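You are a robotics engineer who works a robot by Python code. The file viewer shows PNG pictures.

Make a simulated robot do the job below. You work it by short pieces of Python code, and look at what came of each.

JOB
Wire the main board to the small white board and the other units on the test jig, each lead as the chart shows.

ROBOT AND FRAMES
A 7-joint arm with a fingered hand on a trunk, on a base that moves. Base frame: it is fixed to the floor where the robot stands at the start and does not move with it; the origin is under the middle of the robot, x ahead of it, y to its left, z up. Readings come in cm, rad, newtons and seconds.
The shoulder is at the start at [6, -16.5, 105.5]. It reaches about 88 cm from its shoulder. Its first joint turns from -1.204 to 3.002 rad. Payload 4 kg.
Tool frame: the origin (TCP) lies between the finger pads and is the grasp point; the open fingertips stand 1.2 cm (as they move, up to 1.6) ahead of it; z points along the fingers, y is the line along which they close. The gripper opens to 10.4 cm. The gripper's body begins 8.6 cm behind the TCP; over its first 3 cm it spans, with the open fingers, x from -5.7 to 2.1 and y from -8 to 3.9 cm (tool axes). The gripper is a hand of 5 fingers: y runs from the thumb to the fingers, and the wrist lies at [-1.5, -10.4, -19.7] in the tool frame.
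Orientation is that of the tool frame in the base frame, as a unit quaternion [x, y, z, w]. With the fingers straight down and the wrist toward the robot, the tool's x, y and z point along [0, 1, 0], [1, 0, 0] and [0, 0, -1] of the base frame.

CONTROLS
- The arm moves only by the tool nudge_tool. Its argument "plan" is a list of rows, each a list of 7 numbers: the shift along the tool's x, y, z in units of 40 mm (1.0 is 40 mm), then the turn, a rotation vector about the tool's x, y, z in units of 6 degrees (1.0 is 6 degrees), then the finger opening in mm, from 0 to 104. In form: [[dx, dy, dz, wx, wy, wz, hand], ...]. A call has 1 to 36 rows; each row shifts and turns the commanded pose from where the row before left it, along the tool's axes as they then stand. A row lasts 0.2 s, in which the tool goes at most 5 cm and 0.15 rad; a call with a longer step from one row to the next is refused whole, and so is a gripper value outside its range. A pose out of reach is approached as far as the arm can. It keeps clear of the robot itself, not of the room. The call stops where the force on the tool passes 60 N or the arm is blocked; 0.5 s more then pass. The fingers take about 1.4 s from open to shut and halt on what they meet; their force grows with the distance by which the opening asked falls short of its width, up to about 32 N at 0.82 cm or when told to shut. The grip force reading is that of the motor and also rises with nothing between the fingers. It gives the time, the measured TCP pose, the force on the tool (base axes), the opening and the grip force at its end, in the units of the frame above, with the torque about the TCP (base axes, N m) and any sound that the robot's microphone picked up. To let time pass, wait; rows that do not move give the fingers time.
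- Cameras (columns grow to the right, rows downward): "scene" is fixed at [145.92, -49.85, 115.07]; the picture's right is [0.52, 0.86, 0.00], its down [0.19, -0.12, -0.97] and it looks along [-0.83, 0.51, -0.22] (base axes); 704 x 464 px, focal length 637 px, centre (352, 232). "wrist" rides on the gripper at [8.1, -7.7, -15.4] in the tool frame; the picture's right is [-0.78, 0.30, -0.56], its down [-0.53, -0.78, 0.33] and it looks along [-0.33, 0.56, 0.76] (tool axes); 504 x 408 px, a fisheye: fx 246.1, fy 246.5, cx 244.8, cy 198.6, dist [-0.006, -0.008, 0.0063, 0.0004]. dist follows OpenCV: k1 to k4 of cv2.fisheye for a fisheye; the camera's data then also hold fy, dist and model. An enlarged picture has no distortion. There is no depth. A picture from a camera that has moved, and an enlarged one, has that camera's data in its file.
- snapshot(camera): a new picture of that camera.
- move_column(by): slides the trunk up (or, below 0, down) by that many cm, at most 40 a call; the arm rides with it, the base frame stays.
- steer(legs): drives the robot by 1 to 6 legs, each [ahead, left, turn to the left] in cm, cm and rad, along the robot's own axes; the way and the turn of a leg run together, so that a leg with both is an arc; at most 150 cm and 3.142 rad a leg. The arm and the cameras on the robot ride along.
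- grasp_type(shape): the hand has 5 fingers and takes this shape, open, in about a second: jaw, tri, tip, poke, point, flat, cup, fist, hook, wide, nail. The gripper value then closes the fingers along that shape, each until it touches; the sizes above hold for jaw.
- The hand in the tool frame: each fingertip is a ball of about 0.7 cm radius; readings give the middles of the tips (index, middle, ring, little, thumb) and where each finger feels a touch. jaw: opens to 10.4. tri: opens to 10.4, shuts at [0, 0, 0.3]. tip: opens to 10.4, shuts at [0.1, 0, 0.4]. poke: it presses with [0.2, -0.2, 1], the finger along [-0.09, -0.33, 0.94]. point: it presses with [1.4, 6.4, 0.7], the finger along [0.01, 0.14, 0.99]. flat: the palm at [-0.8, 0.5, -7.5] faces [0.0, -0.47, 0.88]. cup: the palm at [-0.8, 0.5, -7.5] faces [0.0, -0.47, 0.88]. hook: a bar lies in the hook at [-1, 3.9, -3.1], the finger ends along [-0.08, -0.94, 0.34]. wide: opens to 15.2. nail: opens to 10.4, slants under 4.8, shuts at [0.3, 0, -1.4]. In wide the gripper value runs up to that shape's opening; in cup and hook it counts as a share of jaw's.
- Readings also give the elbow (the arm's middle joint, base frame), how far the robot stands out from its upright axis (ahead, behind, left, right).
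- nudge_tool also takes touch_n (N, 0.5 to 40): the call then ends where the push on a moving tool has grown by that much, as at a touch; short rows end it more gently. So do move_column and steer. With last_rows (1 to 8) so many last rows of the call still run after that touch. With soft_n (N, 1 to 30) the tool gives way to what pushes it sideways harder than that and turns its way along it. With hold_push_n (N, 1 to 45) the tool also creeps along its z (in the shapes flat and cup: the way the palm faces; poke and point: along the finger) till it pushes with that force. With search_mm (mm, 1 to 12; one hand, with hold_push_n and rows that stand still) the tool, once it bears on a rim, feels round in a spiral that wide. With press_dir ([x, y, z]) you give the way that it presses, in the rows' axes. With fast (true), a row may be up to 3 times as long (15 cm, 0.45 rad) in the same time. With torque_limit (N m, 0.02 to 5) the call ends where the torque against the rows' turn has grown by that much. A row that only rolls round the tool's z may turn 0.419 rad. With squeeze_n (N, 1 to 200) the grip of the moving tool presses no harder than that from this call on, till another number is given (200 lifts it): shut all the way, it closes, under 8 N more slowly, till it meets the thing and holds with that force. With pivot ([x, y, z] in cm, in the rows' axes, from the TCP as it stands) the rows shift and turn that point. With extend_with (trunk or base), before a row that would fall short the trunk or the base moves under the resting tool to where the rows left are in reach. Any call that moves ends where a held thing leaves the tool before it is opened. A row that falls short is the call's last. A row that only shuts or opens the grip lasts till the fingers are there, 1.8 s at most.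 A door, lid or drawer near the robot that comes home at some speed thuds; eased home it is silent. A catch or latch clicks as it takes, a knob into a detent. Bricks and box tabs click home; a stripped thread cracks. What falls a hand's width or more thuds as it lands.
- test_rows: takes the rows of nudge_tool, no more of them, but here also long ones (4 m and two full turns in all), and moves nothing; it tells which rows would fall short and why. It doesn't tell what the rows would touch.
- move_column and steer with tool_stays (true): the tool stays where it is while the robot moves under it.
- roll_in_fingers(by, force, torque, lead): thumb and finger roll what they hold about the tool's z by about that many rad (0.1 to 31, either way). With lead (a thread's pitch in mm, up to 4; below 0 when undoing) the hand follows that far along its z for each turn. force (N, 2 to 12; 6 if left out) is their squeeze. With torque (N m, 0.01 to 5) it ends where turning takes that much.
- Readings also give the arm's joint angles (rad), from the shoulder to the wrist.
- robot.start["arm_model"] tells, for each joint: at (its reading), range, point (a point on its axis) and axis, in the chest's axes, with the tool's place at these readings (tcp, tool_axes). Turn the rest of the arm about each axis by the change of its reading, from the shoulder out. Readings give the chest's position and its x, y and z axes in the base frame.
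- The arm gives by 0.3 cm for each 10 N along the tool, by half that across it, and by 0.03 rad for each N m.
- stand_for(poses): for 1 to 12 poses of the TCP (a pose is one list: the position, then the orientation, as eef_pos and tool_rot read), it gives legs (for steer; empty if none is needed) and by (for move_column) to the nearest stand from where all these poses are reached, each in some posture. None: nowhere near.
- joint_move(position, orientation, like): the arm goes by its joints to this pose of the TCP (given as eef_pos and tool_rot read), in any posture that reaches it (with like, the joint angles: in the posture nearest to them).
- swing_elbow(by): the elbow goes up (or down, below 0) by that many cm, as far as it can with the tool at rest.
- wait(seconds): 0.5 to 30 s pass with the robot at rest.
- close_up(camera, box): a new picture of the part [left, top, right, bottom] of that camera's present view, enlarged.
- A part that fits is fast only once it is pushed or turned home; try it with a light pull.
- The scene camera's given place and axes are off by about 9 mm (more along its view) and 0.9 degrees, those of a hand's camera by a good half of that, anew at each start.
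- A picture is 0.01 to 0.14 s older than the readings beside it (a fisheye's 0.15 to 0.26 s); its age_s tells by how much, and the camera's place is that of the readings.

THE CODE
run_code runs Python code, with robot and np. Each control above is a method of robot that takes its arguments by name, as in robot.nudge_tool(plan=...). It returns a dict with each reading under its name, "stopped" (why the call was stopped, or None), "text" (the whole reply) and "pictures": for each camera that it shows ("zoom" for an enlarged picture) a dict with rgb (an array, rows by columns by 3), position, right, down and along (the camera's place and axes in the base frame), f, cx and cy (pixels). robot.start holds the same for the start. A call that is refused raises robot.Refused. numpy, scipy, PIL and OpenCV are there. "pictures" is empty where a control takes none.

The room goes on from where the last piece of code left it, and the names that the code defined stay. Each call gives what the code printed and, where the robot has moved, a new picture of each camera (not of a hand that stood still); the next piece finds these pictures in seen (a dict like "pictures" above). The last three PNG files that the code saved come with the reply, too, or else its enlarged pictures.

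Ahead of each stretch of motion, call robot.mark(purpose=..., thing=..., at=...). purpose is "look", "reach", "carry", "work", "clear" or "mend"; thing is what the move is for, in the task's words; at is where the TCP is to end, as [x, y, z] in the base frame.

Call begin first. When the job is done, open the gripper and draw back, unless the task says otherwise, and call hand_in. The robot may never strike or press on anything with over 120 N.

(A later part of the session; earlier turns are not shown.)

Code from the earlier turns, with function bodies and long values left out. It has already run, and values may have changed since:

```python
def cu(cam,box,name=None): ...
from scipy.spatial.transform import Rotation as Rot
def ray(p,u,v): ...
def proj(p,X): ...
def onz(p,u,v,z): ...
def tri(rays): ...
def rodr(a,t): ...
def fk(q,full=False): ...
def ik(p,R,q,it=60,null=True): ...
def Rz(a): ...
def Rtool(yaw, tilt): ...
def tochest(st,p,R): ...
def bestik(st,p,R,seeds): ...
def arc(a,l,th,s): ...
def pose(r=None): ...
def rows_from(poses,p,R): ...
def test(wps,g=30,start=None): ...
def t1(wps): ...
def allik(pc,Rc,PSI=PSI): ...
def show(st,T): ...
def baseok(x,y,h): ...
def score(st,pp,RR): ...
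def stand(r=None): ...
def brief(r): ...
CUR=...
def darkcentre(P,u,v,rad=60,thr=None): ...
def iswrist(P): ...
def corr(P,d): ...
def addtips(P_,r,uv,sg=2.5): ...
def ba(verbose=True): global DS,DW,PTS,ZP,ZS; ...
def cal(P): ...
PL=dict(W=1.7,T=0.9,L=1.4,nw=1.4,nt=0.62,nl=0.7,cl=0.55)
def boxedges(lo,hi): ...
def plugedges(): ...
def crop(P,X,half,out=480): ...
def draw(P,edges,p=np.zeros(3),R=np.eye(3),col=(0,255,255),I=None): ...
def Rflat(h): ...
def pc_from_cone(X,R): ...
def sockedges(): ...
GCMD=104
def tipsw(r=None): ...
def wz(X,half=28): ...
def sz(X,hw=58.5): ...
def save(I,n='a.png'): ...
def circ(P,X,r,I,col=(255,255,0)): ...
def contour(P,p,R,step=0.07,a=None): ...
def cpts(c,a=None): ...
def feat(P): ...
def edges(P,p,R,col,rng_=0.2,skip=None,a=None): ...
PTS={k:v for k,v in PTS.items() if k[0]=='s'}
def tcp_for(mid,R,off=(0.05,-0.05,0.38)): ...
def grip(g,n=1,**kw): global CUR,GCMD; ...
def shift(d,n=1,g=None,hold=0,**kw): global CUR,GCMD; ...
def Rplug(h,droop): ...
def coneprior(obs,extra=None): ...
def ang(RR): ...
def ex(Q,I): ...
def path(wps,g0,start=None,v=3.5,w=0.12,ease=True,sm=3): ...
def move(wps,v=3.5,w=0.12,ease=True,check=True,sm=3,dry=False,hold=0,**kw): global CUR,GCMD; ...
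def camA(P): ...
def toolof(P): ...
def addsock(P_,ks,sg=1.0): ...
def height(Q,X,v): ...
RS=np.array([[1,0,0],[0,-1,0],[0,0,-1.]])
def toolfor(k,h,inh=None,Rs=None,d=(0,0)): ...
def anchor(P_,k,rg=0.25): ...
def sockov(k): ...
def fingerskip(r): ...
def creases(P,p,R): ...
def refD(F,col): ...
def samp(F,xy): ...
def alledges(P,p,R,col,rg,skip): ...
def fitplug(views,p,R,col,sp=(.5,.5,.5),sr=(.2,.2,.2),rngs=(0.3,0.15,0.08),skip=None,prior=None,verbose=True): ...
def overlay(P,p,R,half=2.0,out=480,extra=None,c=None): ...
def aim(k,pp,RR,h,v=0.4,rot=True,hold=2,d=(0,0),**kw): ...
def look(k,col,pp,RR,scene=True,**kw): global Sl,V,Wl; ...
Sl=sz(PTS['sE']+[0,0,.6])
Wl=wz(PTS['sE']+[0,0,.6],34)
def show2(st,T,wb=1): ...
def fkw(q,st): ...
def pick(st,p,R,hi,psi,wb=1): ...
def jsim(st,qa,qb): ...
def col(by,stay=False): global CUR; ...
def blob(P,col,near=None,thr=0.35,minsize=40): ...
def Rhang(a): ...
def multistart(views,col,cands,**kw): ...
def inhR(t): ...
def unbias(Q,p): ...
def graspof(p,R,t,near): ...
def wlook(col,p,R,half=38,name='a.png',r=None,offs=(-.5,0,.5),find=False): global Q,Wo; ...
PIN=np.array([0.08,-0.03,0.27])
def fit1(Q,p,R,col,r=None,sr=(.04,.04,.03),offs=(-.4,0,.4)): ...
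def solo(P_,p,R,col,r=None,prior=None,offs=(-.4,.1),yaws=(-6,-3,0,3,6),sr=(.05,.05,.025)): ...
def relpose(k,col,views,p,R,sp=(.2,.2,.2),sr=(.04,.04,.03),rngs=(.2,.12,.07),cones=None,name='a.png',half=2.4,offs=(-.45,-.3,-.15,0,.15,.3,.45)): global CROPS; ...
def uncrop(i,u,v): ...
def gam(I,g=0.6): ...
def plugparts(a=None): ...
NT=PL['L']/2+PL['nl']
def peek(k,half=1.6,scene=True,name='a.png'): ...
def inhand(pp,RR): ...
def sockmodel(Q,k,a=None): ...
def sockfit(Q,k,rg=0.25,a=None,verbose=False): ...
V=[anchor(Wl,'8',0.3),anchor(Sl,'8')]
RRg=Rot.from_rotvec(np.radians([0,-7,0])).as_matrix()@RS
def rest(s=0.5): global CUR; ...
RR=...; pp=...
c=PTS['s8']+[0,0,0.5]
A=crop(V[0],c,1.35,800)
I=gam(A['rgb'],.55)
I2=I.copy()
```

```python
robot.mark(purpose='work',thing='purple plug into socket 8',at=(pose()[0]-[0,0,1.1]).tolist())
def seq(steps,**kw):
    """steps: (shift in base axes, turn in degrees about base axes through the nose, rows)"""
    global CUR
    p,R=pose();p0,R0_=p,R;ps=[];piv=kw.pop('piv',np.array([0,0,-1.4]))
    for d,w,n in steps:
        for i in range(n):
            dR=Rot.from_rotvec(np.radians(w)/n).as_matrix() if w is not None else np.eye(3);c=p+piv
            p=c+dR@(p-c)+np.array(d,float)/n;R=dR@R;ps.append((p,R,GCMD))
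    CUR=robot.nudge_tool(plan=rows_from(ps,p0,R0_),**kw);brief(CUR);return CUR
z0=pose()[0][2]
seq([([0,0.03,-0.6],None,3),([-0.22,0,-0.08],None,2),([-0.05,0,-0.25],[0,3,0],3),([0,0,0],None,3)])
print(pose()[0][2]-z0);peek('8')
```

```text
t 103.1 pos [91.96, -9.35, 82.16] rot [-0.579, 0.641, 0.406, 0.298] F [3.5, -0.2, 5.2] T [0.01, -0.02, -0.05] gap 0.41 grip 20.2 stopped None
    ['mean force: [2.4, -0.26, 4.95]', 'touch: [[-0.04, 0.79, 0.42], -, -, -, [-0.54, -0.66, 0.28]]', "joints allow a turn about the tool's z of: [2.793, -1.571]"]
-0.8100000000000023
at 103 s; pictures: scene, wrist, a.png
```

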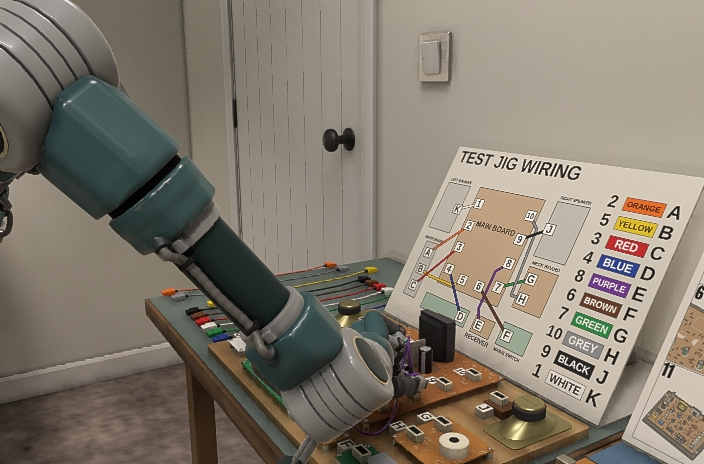

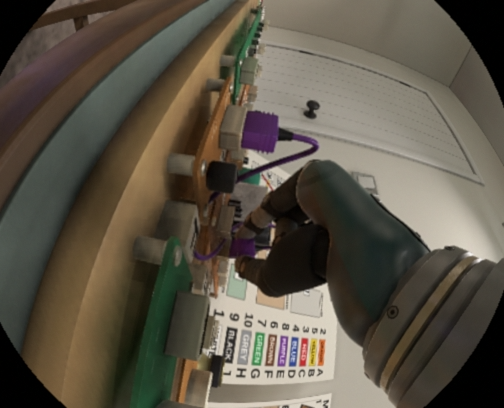

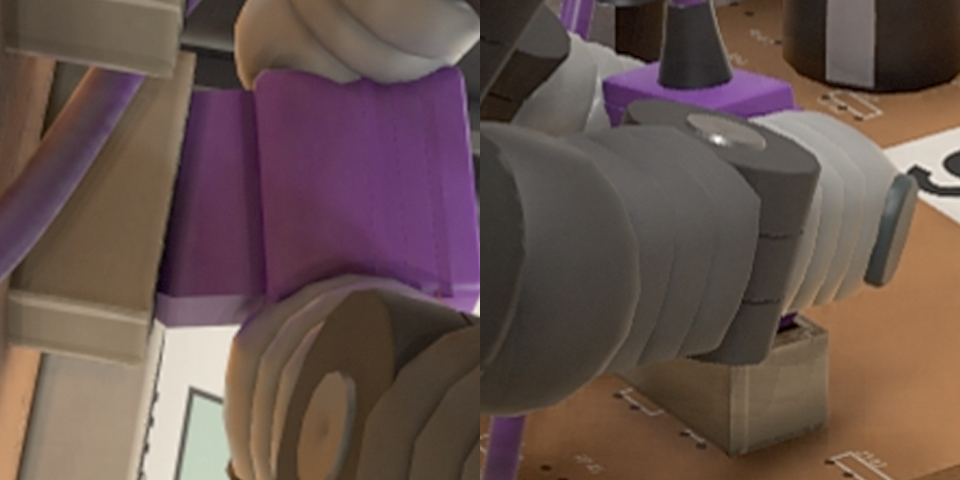

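```python
seq([([0.3,0,-0.05],None,3),([0,0,0],None,3)])
print(pose()[0][2]-z0);peek('8')
```

```text
t 104.4 pos [92.02, -9.41, 82.08] rot [-0.58, 0.641, 0.406, 0.297] F [-1.6, -0.7, 5.1] T [0.03, 0.04, -0.01] gap 0.42 grip 19.7 stopped None
    ['mean force: [-0.74, -0.61, 5.47]', 'touch: [[0.01, 0.75, 0.4], -, -, -, [-0.55, -0.76, 0.37]]', "joints allow a turn about the tool's z of: [2.793, -1.571]"]
-0.8900000000000006
at 104 s; pictures: scene, wrist, a.png
```

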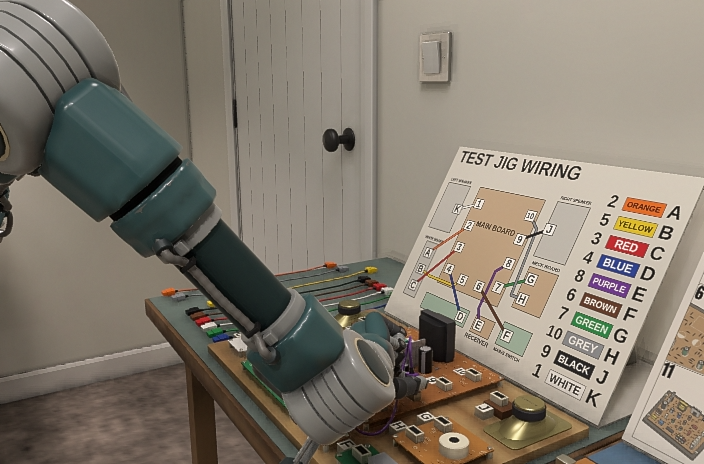

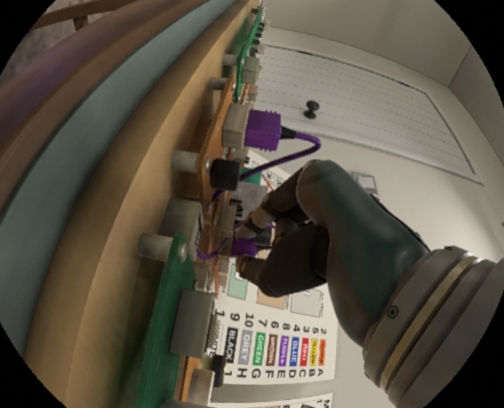

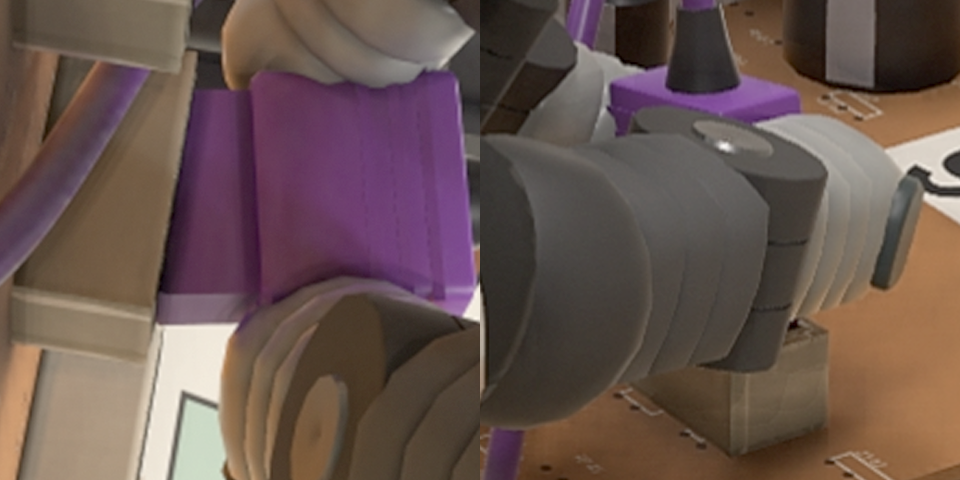

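```python
seq([([0.05,0,0.05],[0,4,3],3),([0.05,0,0],[0,3,-6],4),([0,0,-0.05],[0,0,3],2),([0,0,0],None,3)],piv=np.array([0,0,-1.2]))
print(pose()[0][2]-z0,seen['wrist']['position'] if 'seen' in globals() else '');peek('8')
```

```text
t 106.9 pos [92.22, -9.38, 81.98] rot [-0.554, 0.656, 0.442, 0.26] F [-3.2, -0.4, 4.4] T [0.03, 0.01, -0.03] gap 0.44 grip 20.4 stopped None
    ['mean force: [-3.71, -1.28, 4.12]', 'touch: [[-0.03, 0.89, 0.45], -, -, -, [-0.54, -0.62, 0.33]]', "joints allow a turn about the tool's z of: [0.698, -1.92]"]
-0.9899999999999949 [ 99.71 -26.74  81.5 ]
at 107 s; pictures: scene, wrist, a.png
```

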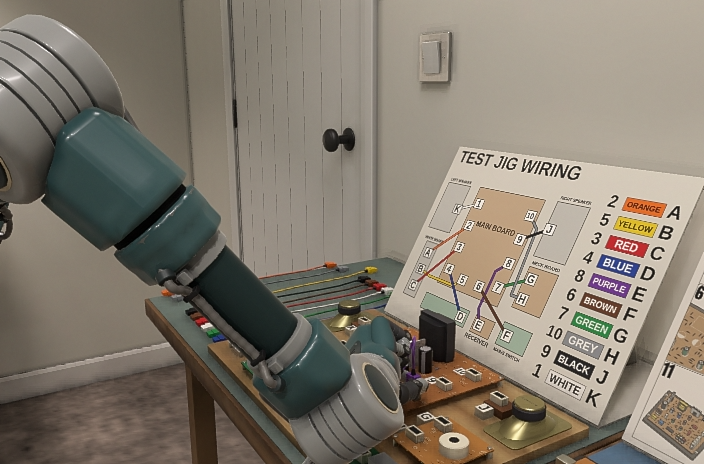

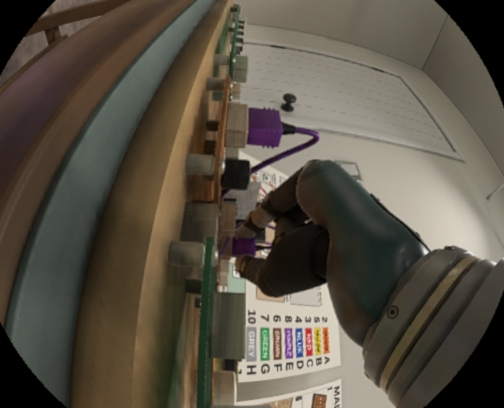

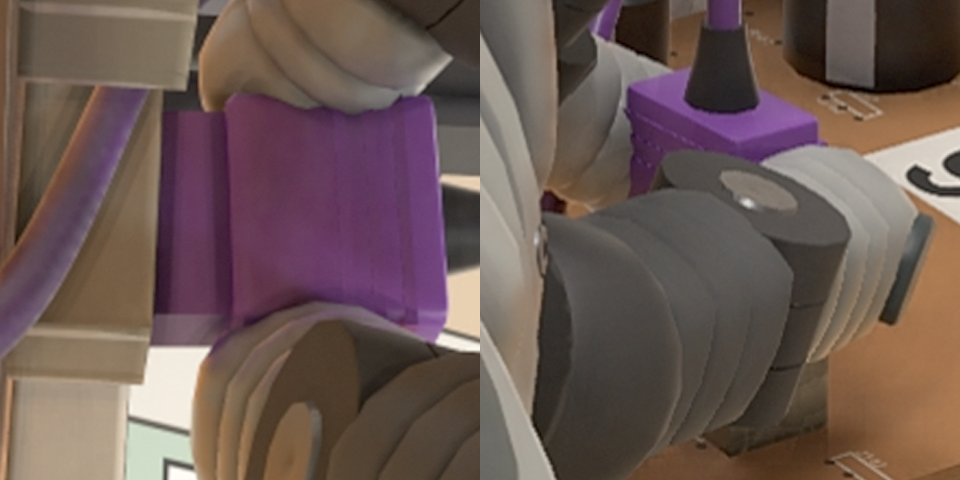

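```python
seq([([-0.1,0.03,-0.95],None,9),([0,0,0],None,3)],touch_n=12)
print(pose()[0][2]-z0);peek('8')
```

```text
t 109.5 pos [92.15, -9.46, 81.44] rot [-0.554, 0.655, 0.444, 0.26] F [-2.6, -0.5, 11.2] T [0.07, 0.02, -0.06] gap 0.44 grip 20.3 stopped None
    ['mean force: [-3.72, -1.63, 11.5]', 'touch: [[-0.09, 0.96, 0.37], -, -, -, [-0.8, -0.44, 0.23]]', "joints allow a turn about the tool's z of: [0.698, -1.92]"]
-1.5300000000000011
at 110 s; pictures: scene, wrist, a.png
```

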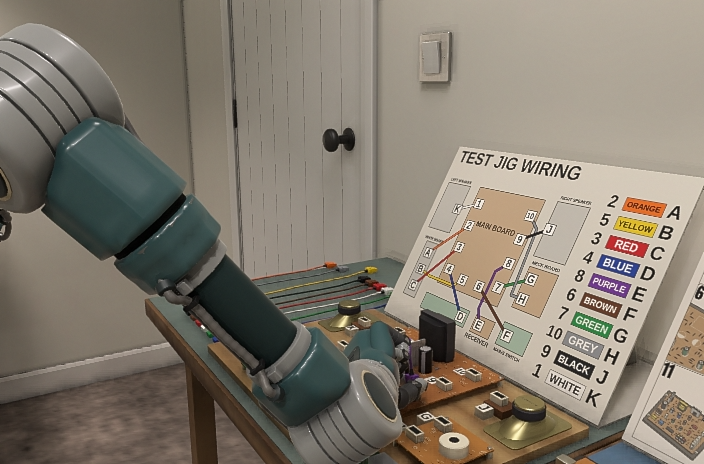

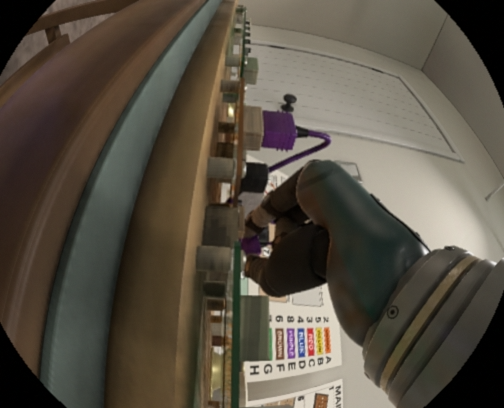

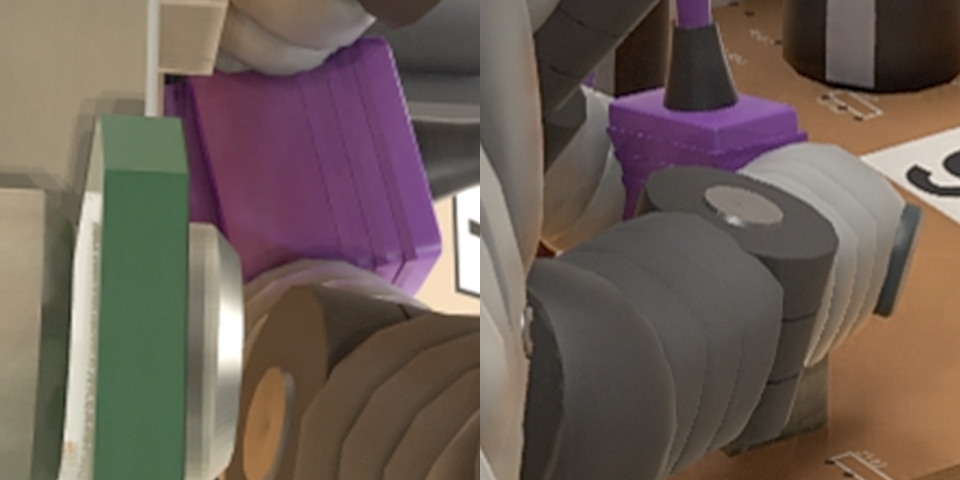

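```python
robot.mark(purpose='mend',thing='purple plug in socket 8',at=(pose()[0]+[0,0,.4]).tolist())
seq([([-0.05,0.03,0.65],None,3),([0,0,0],None,2)])
peek('8',name='b.png')
```

```text
t 110.6 pos [92.16, -9.47, 81.75] rot [-0.554, 0.657, 0.442, 0.259] F [-2.4, -1.3, 2.6] T [-0.02, -0.01, -0.07] gap 0.44 grip 20.1 stopped None
    ['mean force: [-2.77, -1.67, 2.73]', 'touch: [[0.09, 0.96, 0.43], -, -, -, [-0.72, -0.52, 0.19]]', "joints allow a turn about the tool's z of: [0.698, -1.92]"]
at 111 s; pictures: scene, wrist, b.png
```

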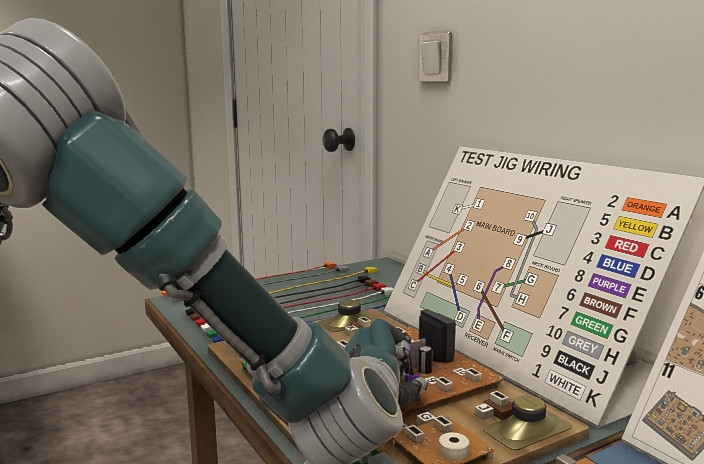

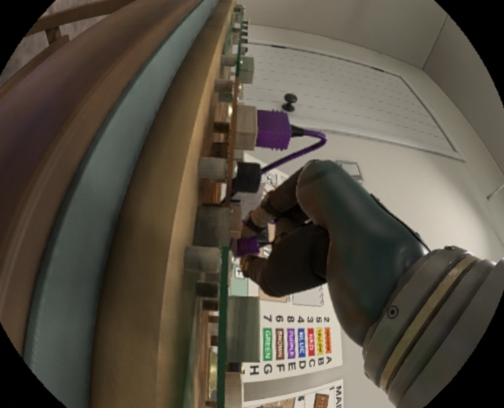

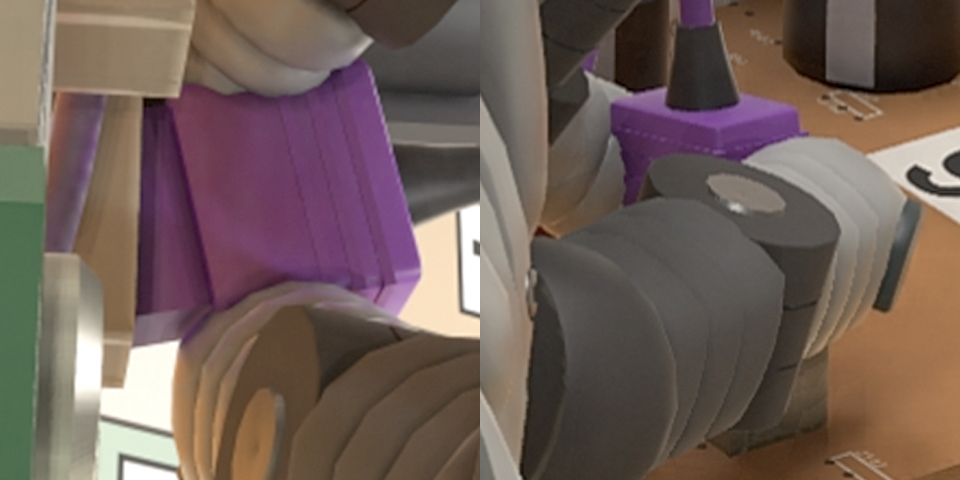

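```python
grip(25,2)
Rn=Rtool(180,40);pn=PTS['s8']+[-0.1,-0.3,2.3]-Rn@PIN
move([(pn,Rn,25)],v=0.4,w=0.06,hold=3)
print(CUR['fingertips'],CUR['joint angles'])
c=PTS['s8']+[0,0,1.0];Wl=wz(c,36);Sl=sz(c);V=[anchor(Wl,'8'),anchor(Sl,'8')]
save(np.hstack([gam(crop(Q,c,2.4,620)['rgb'],.7) for Q in V]))
```

```text
t 112.3 pos [92.29, -9.38, 81.72] rot [-0.554, 0.658, 0.439, 0.259] F [0.0, -0.2, 0.8] T [0.02, 0.0, 0.0] gap 2.64 grip 0.0 stopped None
    ['mean force: [-0.74, -0.7, 0.5]', "joints allow a turn about the tool's z of: [0.698, -1.92]"]
t 115.1 pos [92.11, -9.42, 83.5] rot [0.665, -0.664, -0.242, -0.243] F [-0.1, 0.2, 0.8] T [0.01, -0.01, -0.03] gap 2.63 grip 0.0 stopped None
    ['mean force: [0.03, -0.24, 0.25]', "joints allow a turn about the tool's z of: [0.175, -0.698]"]
[[0.0, 1.98, 0.36], [-0.9, -0.42, -4.72], [-2.4, -0.67, -5.51], [-3.65, -0.81, -6.16], [-0.16, -2.15, 0.33]] [-0.532, 2.492, -0.611, 1.642, -2.234, -1.07, 3.016]
  socket 8 shift cm [ 0.05 -0.22] edges [10 10  0 10 10  0  2]
  socket 8 shift cm [-0.01  0.01] edges [10 10  0 10 10  0  2]
at 115 s; pictures: scene, wrist, a.png
```

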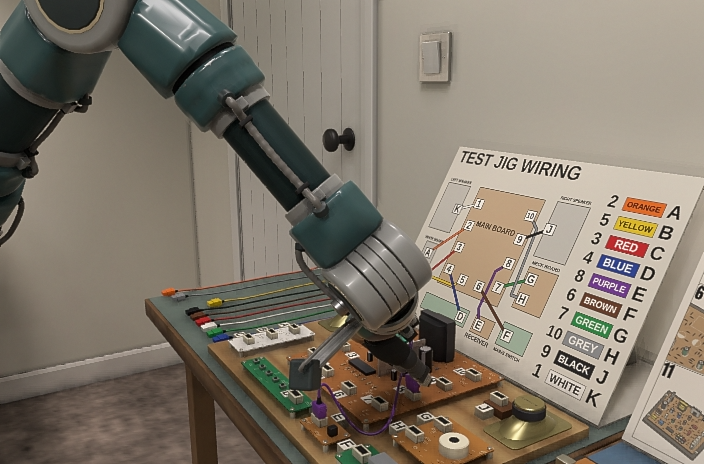

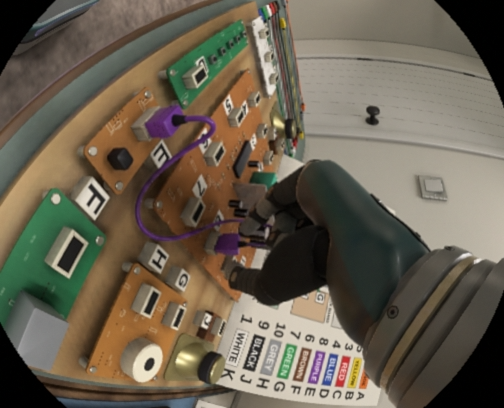

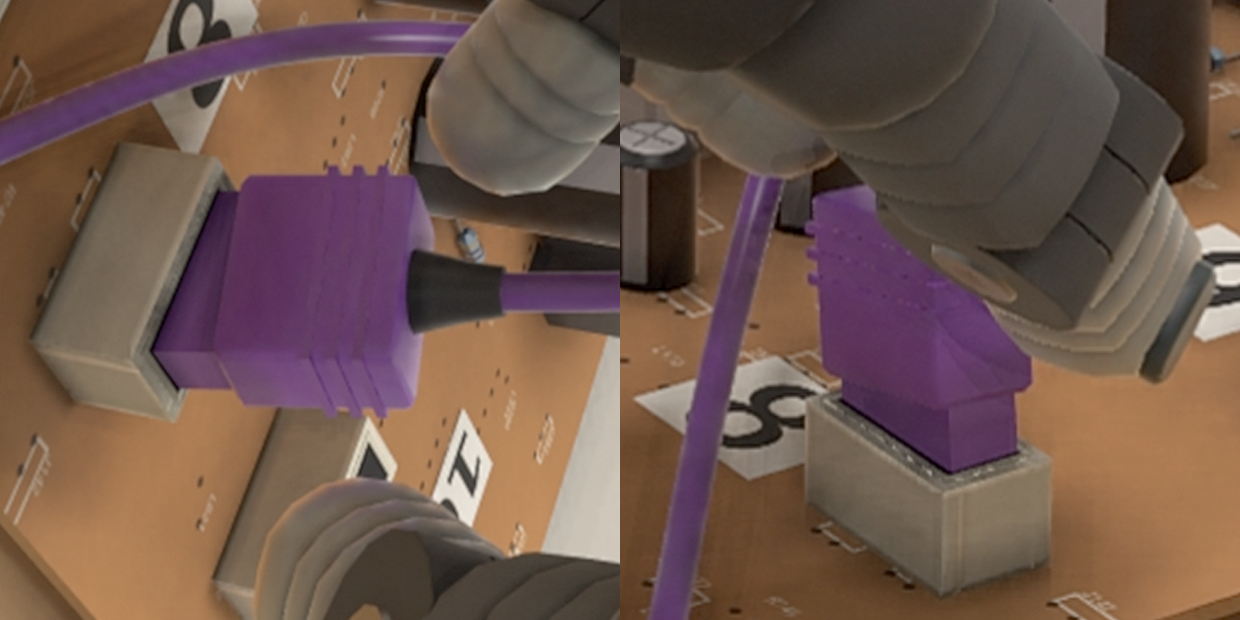

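```python
Rn=Rot.from_rotvec(np.radians([0,4,0])).as_matrix()@Rtool(180,44);MID=np.array([0.06,-0.04,0.38])
top=PTS['s8']+[-0.33,0,3.35]
robot.mark(purpose='work',thing='purple plug into socket 8',at=(PTS['s8']+[0,0,2.2]).tolist())
move([(top-Rn@MID,Rn,25),(top-Rn@MID,Rn,6)],v=0.5,w=0.05,hold=5)
print(CUR['fingertips'],tipsw())
c=PTS['s8']+[0,0,2.0];Wl=wz(c,36);Sl=sz(c)
save(np.hstack([gam(crop(cal(Q),c,2.4,560)['rgb'],.7) for Q in (Wl,Sl)]))
```

```text
t 118.0 pos [92.2, -9.15, 84.64] rot [-0.649, 0.663, 0.285, 0.241] F [-0.5, -0.2, -0.6] T [-0.02, 0.03, 0.01] gap 0.71 grip 0.0 stopped stopped in row 10: the held thing left the tool; the commanded pose is now the measured one
    ['mean force: [0.04, -0.17, 0.34]', "joints allow a turn about the tool's z of: [0.349, -0.873]", 'stopped in row 10: the held thing left the tool; the commanded pose is now the measured one']
[[0.06, 1.27, 0.4], [-0.92, -0.26, -4.88], [-2.56, -0.64, -5.72], [-3.66, -0.8, -6.39], [0.03, -1.1, 0.29]] (array([90.91, -8.92, 84.39]), array([93.28, -8.97, 84.34]))
at 118 s; pictures: scene, wrist, a.png
```

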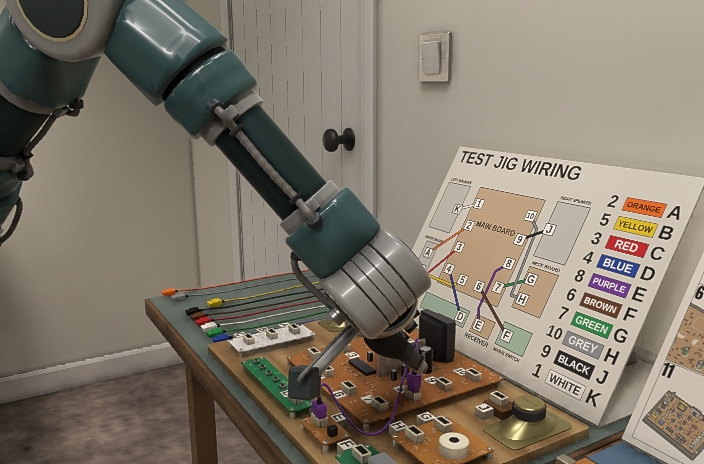

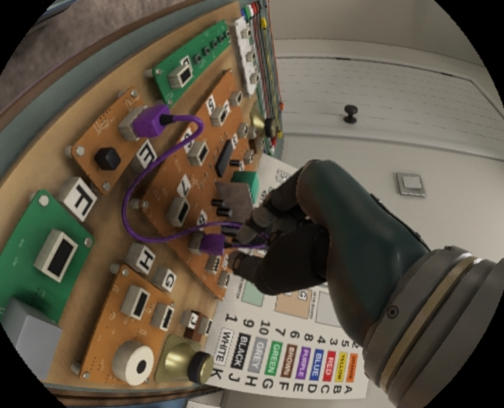

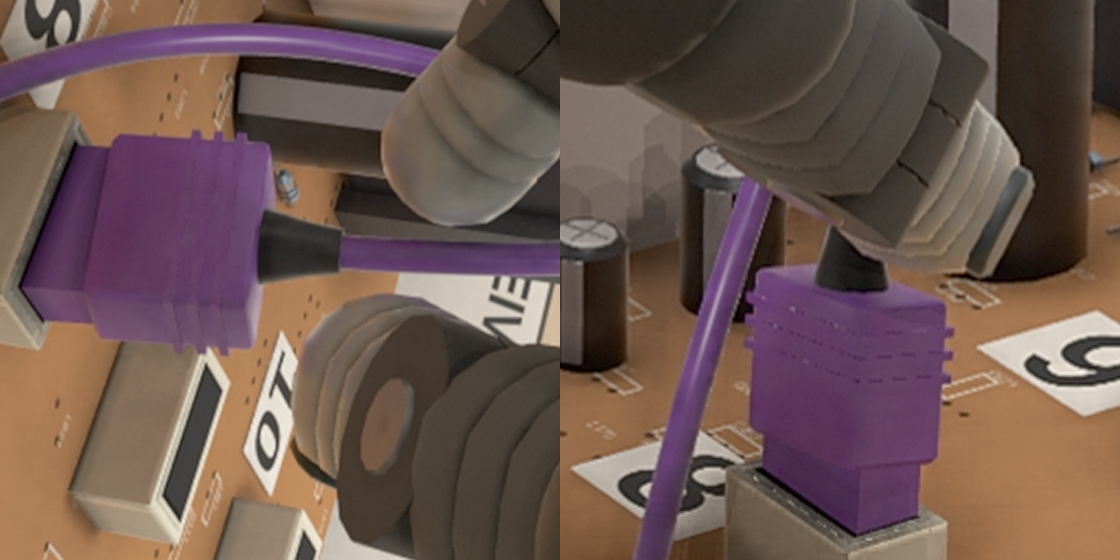

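```python
GCMD=3
seq([([-0.05,-0.3,-0.1],None,3),([0,0,0],None,2)])
print(tipsw())
seq([([0,0,-0.5],None,3),([0.3,0,-0.45],None,4),([0,0,-0.3],None,3),([0,0,0],None,2)],touch_n=9)
print(tipsw());c=PTS['s8']+[0,0,1.4];Wl=wz(c,36);Sl=sz(c)
save(np.hstack([gam(crop(cal(Q),c,2.4,560)['rgb'],.7) for Q in (Wl,Sl)]))
```

```text
t 119.2 pos [92.05, -9.43, 84.71] rot [-0.649, 0.663, 0.285, 0.241] F [0.3, 1.0, -0.5] T [-0.04, 0.0, -0.01] gap 0.3 grip 0.0 stopped None
    ['mean force: [0.12, 0.19, -0.03]', "joints allow a turn about the tool's z of: [0.349, -0.873]"]
(array([91.13, -9.17, 84.4 ]), array([93.03, -9.2 , 84.44]))
t 121.9 pos [92.34, -9.52, 83.69] rot [-0.648, 0.663, 0.287, 0.241] F [-0.5, -0.9, 6.1] T [0.02, 0.02, 0.0] gap 0.44 grip 0.1 stopped None
    ['mean force: [-0.2, -0.65, 6.32]', 'touch: [[0.4, 0.81, 0.8], -, -, -, [0.23, -0.62, 0.67]]', "joints allow a turn about the tool's z of: [0.349, -0.873]"]
(array([91.42, -9.26, 83.39]), array([93.32, -9.2 , 83.5 ]))
at 122 s; pictures: scene, wrist, a.png
```

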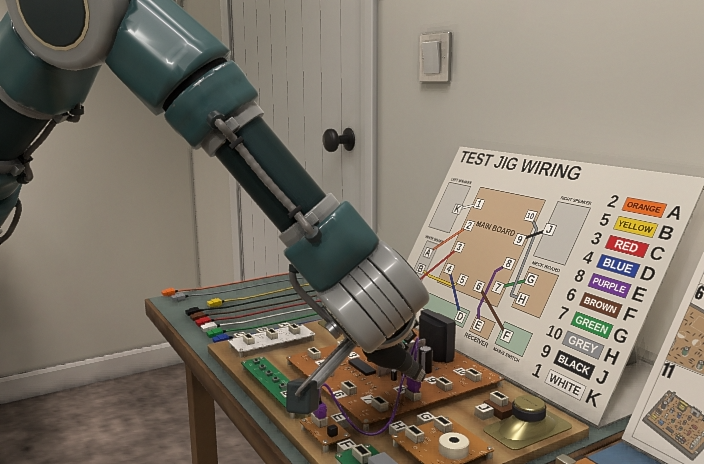

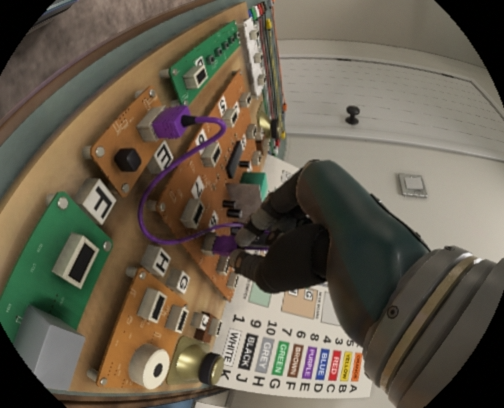

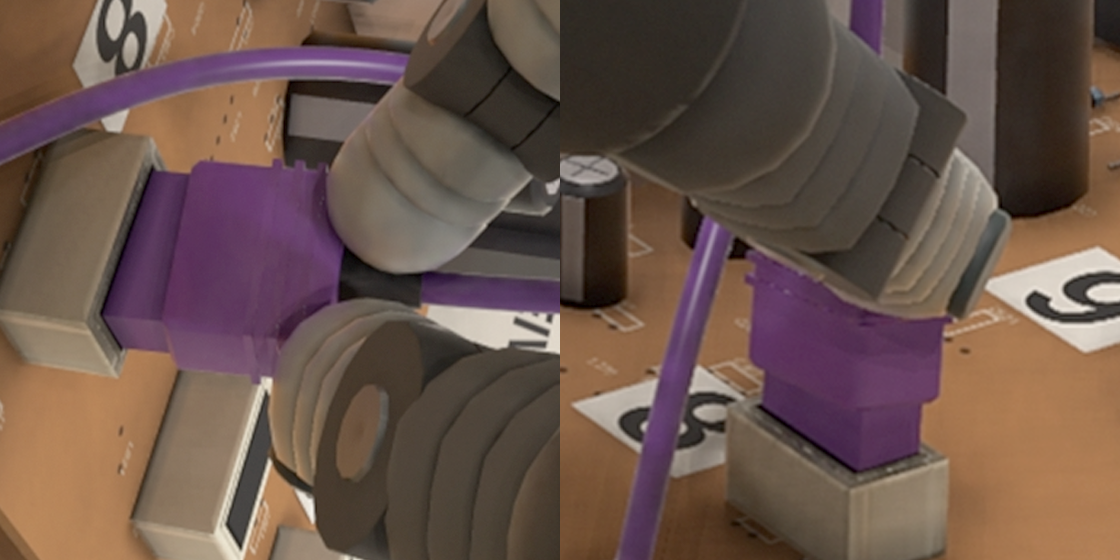

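```python
seq([([0.12,0,-0.9],None,8),([0,0,0],None,3)],touch_n=10)
print(tipsw());c=PTS['s8']+[0,0,1.2];Wl=wz(c,36);Sl=sz(c)
save(np.hstack([gam(crop(cal(Q),c,2.2,560)['rgb'],.7) for Q in (Wl,Sl)]))
```

```text
t 124.1 pos [92.19, -9.55, 83.39] rot [-0.649, 0.661, 0.29, 0.239] F [-1.7, -1.3, 4.7] T [0.01, 0.1, 0.03] gap 0.37 grip 8.6 stopped stopped in row 8: the force on the tool changed by as much as was asked; the commanded pose now lies on the row's line, as far along as the tool got
    ['touch: [[0.29, 0.9, 0.89], -, -, -, [0.16, -0.3, 0.34]]', "joints allow a turn about the tool's z of: [0.349, -0.873]", "stopped in row 8: the force on the tool changed by as much as was asked; the commanded pose now lies on the row's line, as far along as the tool got"]
(array([91.13, -9.29, 83.06]), array([93.02, -9.29, 83.11]))
at 124 s; pictures: scene, wrist, a.png
```

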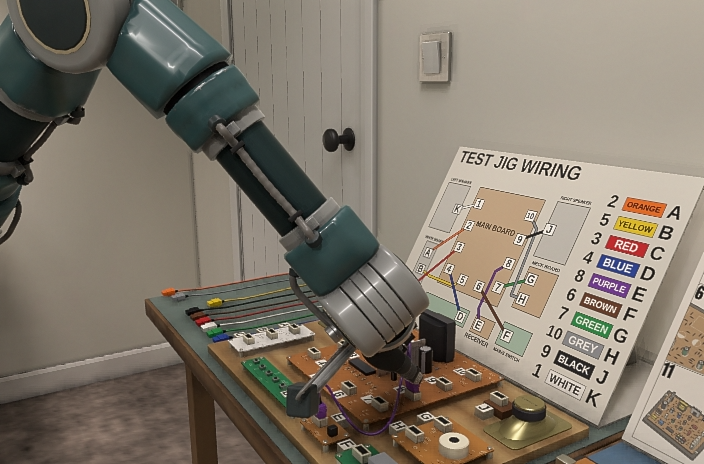

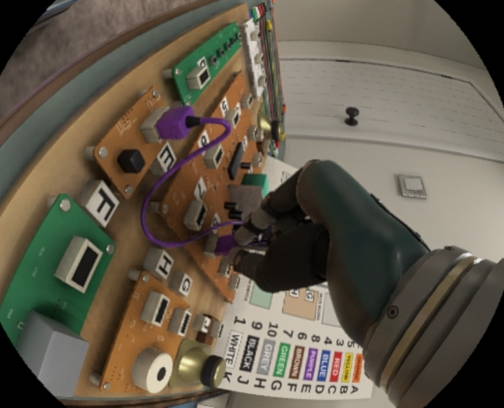

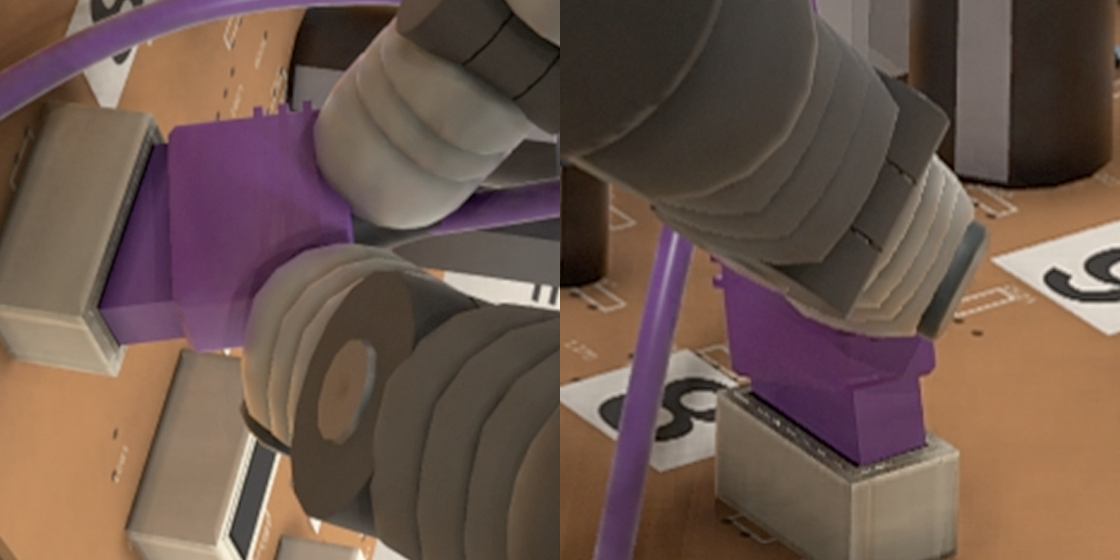

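```python
ims=[]
for X in (PTS['forange']+[0,-1,0],PTS['fyellow']+[0,-1,0],PTS['fblue']+[0,-1,0]):
    ims.append(gam(crop(cal(sz(X)),X,1.2,460)['rgb'],.7))
top=np.hstack(ims);ims=[]
for k in ('F','H','7'):
    X=PTS['s'+k];ims.append(gam(crop(cal(wz(X,42)),X,1.3,460)['rgb'],.7))
save(np.vstack([top,np.hstack(ims)]))
```

```text
at 124 s; pictures: a.png
```

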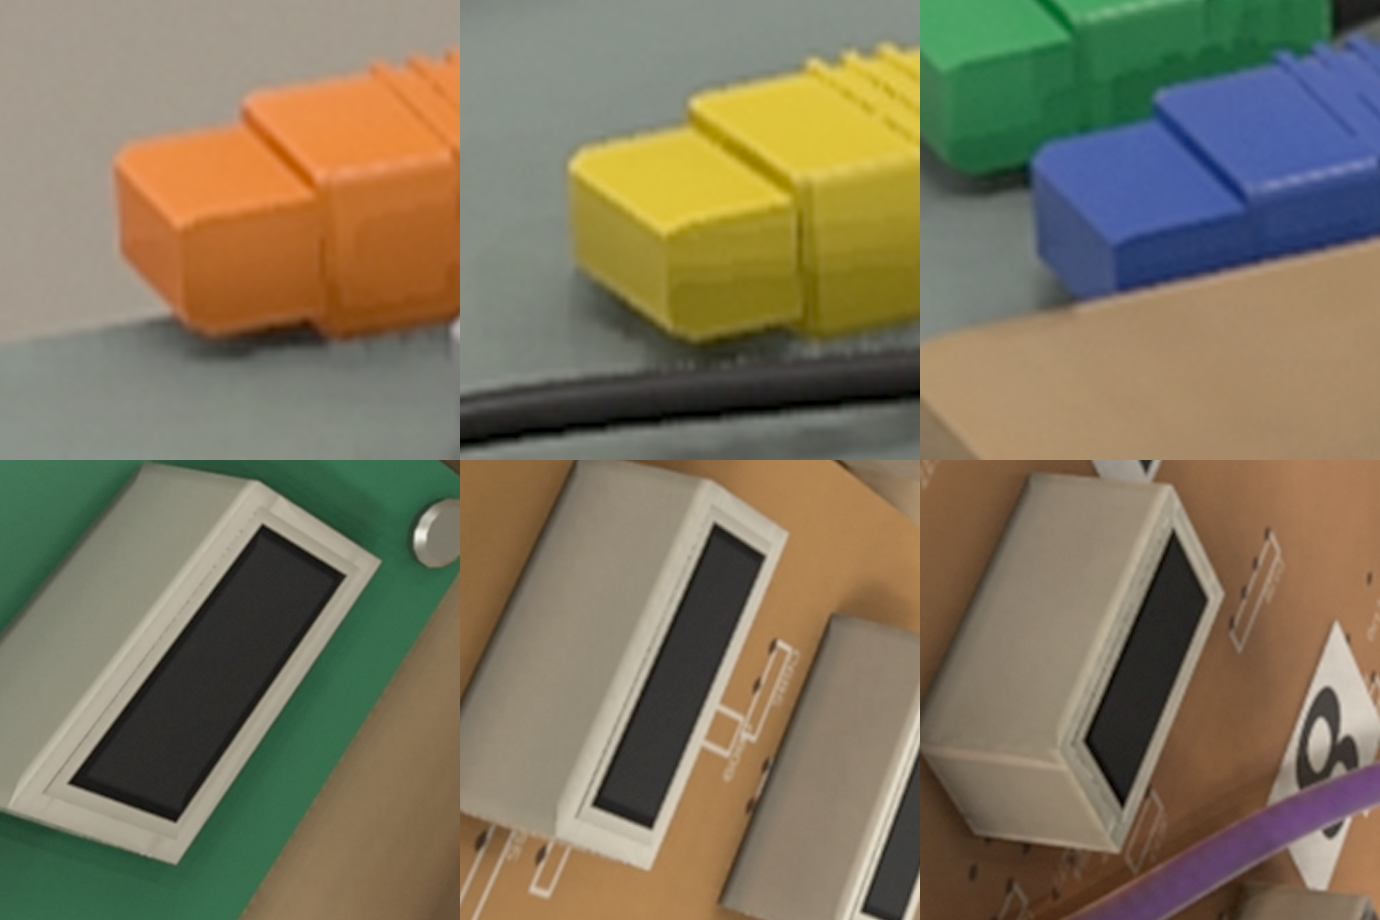

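```python
robot.mark(purpose='mend',thing='purple plug in socket 8',at=(PTS['s8']+[0,0,1.4]).tolist())
seq([([0.25,0.05,0.4],None,3)])
grip(26,2)
Rn=Rot.from_rotvec(np.radians([0,1,0])).as_matrix()@Rtool(180,44)
move([(PTS['s8']+[-0.12,0,1.15]-Rn@PIN,Rn,26)],v=0.4,w=0.05,hold=4)
RRg=Rot.from_rotvec(np.radians([0,-10,0])).as_matrix()@RS
pp,RR=look('8','purple',PTS['s8']+[0,0,-0.25]-RRg[:,2]*NT,RRg,sr=(.05,.15,.04),rngs=(.2,.12,.07),half=2.3,offs=(-.15,0,.15));o_,r_=inhand(pp,RR);print(o_,r_)
```

```text
t 125.2 pos [92.45, -9.35, 83.68] rot [-0.649, 0.664, 0.285, 0.238] F [-3.5, -1.0, 1.3] T [0.01, 0.05, 0.01] gap 0.12 grip 0.1 stopped None
    ['touch: [[0.5, 0.91, 0.87], -, -, -, [0.27, -0.18, 0.52]]', "joints allow a turn about the tool's z of: [0.349, -0.873]"]
t 126.5 pos [92.56, -9.24, 83.68] rot [-0.648, 0.664, 0.285, 0.24] F [0.8, -0.3, 0.0] T [-0.04, -0.02, -0.01] gap 2.71 grip 0.0 stopped None
    ['mean force: [-0.78, -0.52, 0.46]', "joints allow a turn about the tool's z of: [0.349, -0.873]"]
t 128.5 pos [92.18, -9.35, 82.46] rot [-0.653, 0.657, 0.273, 0.259] F [0.1, 0.4, -0.4] T [0.03, 0.01, 0.0] gap 2.71 grip 0.2 stopped None
    ['mean force: [0.2, -0.31, 0.12]', "joints allow a turn about the tool's z of: [0.524, -0.873]"]
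  socket 8 shift cm [ 0.09 -0.  ] edges [10 10  0 10  2  0  4]
  socket 8 shift cm [-0.01 -0.  ] edges [10  7  0 10  5  1  2]
nose rel [-0.06  0.3  -0.35] rot err deg [ -5.8 -13.3   0.5] inliers [84, 6] along ray 0.47
[-0.37  0.3   0.81] [[-0.19  0.64  0.74]
 [-0.97  0.01 -0.25]
 [-0.16 -0.77  0.62]]
at 129 s; pictures: scene, wrist, a.png
```

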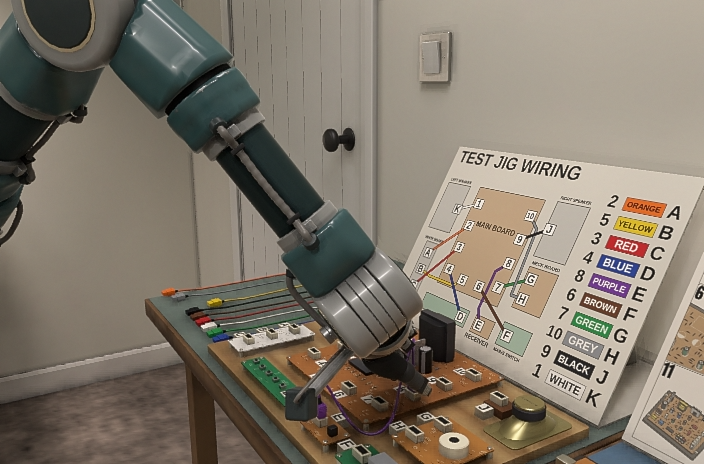

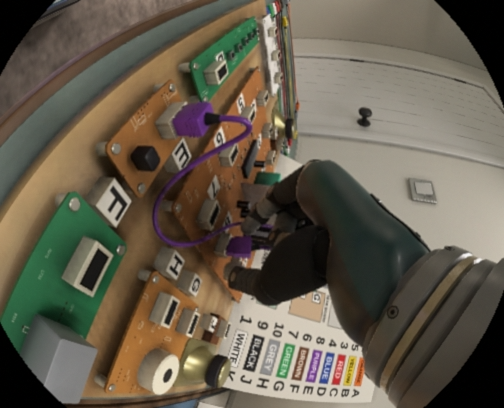

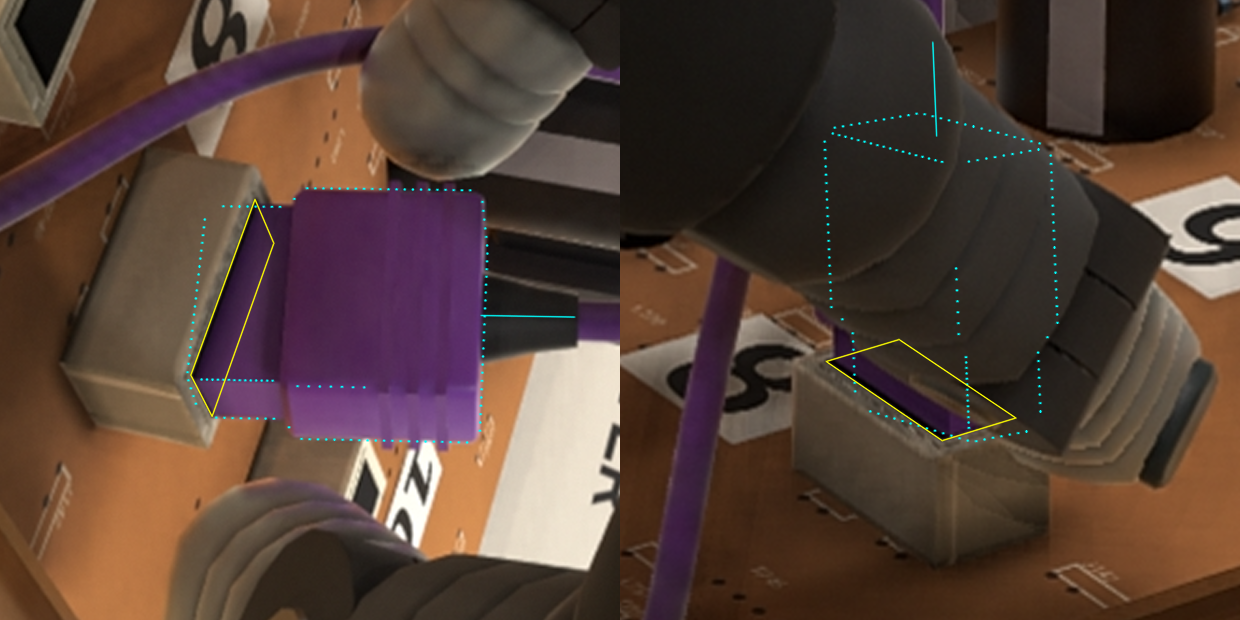

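```python
PL.update(W=1.62,T=0.935,L=1.39);NT=PL['L']/2+PL['nl']
def unbias(Q,p):return p
seq([([0.08,0.2,-0.08],None,2),([0,0,0],None,1)])
grip(0,1,squeeze_n=7);grip(0,1,squeeze_n=16)
peek('8',name='b.png')
seq([([0,0,0.65],None,3),([0,0,0],None,4)])
RRg=Rot.from_rotvec(np.radians([0,-6,0])).as_matrix()@RS
pp,RR=look('8','purple',PTS['s8']+[0,0,0.25]-RRg[:,2]*NT,RRg,sr=(.05,.15,.04),rngs=(.2,.12,.07),half=2.0,offs=(-.15,0,.15));o_,r_=inhand(pp,RR);print(o_,r_)
```

```text
t 129.2 pos [92.27, -9.11, 82.37] rot [-0.652, 0.658, 0.273, 0.258] F [0.4, -0.1, 0.1] T [0.02, 0.01, -0.04] gap 2.71 grip 0.1 stopped None
    ["joints allow a turn about the tool's z of: [0.524, -0.873]"]
t 130.5 pos [92.25, -9.1, 82.36] rot [-0.652, 0.658, 0.273, 0.258] F [0.0, -0.6, -1.2] T [0.01, -0.01, 0.03] gap 1.61 grip 6.9 stopped None
    ['mean force: [-0.35, -0.05, 0.0]', 'touch: [[-0.02, 1.1, 0.38], -, -, -, [0.16, -0.58, 0.28]]', "joints allow a turn about the tool's z of: [0.524, -0.873]"]
t 131.2 pos [92.26, -9.13, 82.36] rot [-0.653, 0.658, 0.272, 0.259] F [0.6, -0.4, -0.1] T [0.03, -0.03, -0.01] gap 1.34 grip 16.2 stopped None
    ['mean force: [-0.14, 0.47, 0.36]', 'touch: [[-0.01, 1.07, 0.25], -, -, -, [0.12, -0.68, 0.29]]', "joints allow a turn about the tool's z of: [0.524, -0.873]"]
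t 132.8 pos [92.31, -9.15, 83.05] rot [-0.652, 0.658, 0.273, 0.258] F [0.0, 0.1, 0.5] T [0.02, 0.0, -0.02] gap 1.33 grip 16.2 stopped None
    ['mean force: [-0.08, -0.04, -0.32]', 'touch: [[0.01, 1.1, 0.33], -, -, -, [0.21, -0.59, 0.28]]', "joints allow a turn about the tool's z of: [0.524, -0.873]"]
  socket 8 shift cm [ 0.09 -0.04] edges [10 10  0 10 10 10 10]
  socket 8 shift cm [-0.01 -0.01] edges [10 10  0 10 10  7  8]
nose rel [-0.04 -0.09  0.36] rot err deg [-8.  -7.  -0.9] inliers [53, 17] along ray 0.09
[-0.02  0.21  0.24] [[-0.09  0.61  0.78]
 [-0.99  0.03 -0.14]
 [-0.11 -0.79  0.61]]
at 133 s; pictures: scene, wrist, b.png, a.png
```

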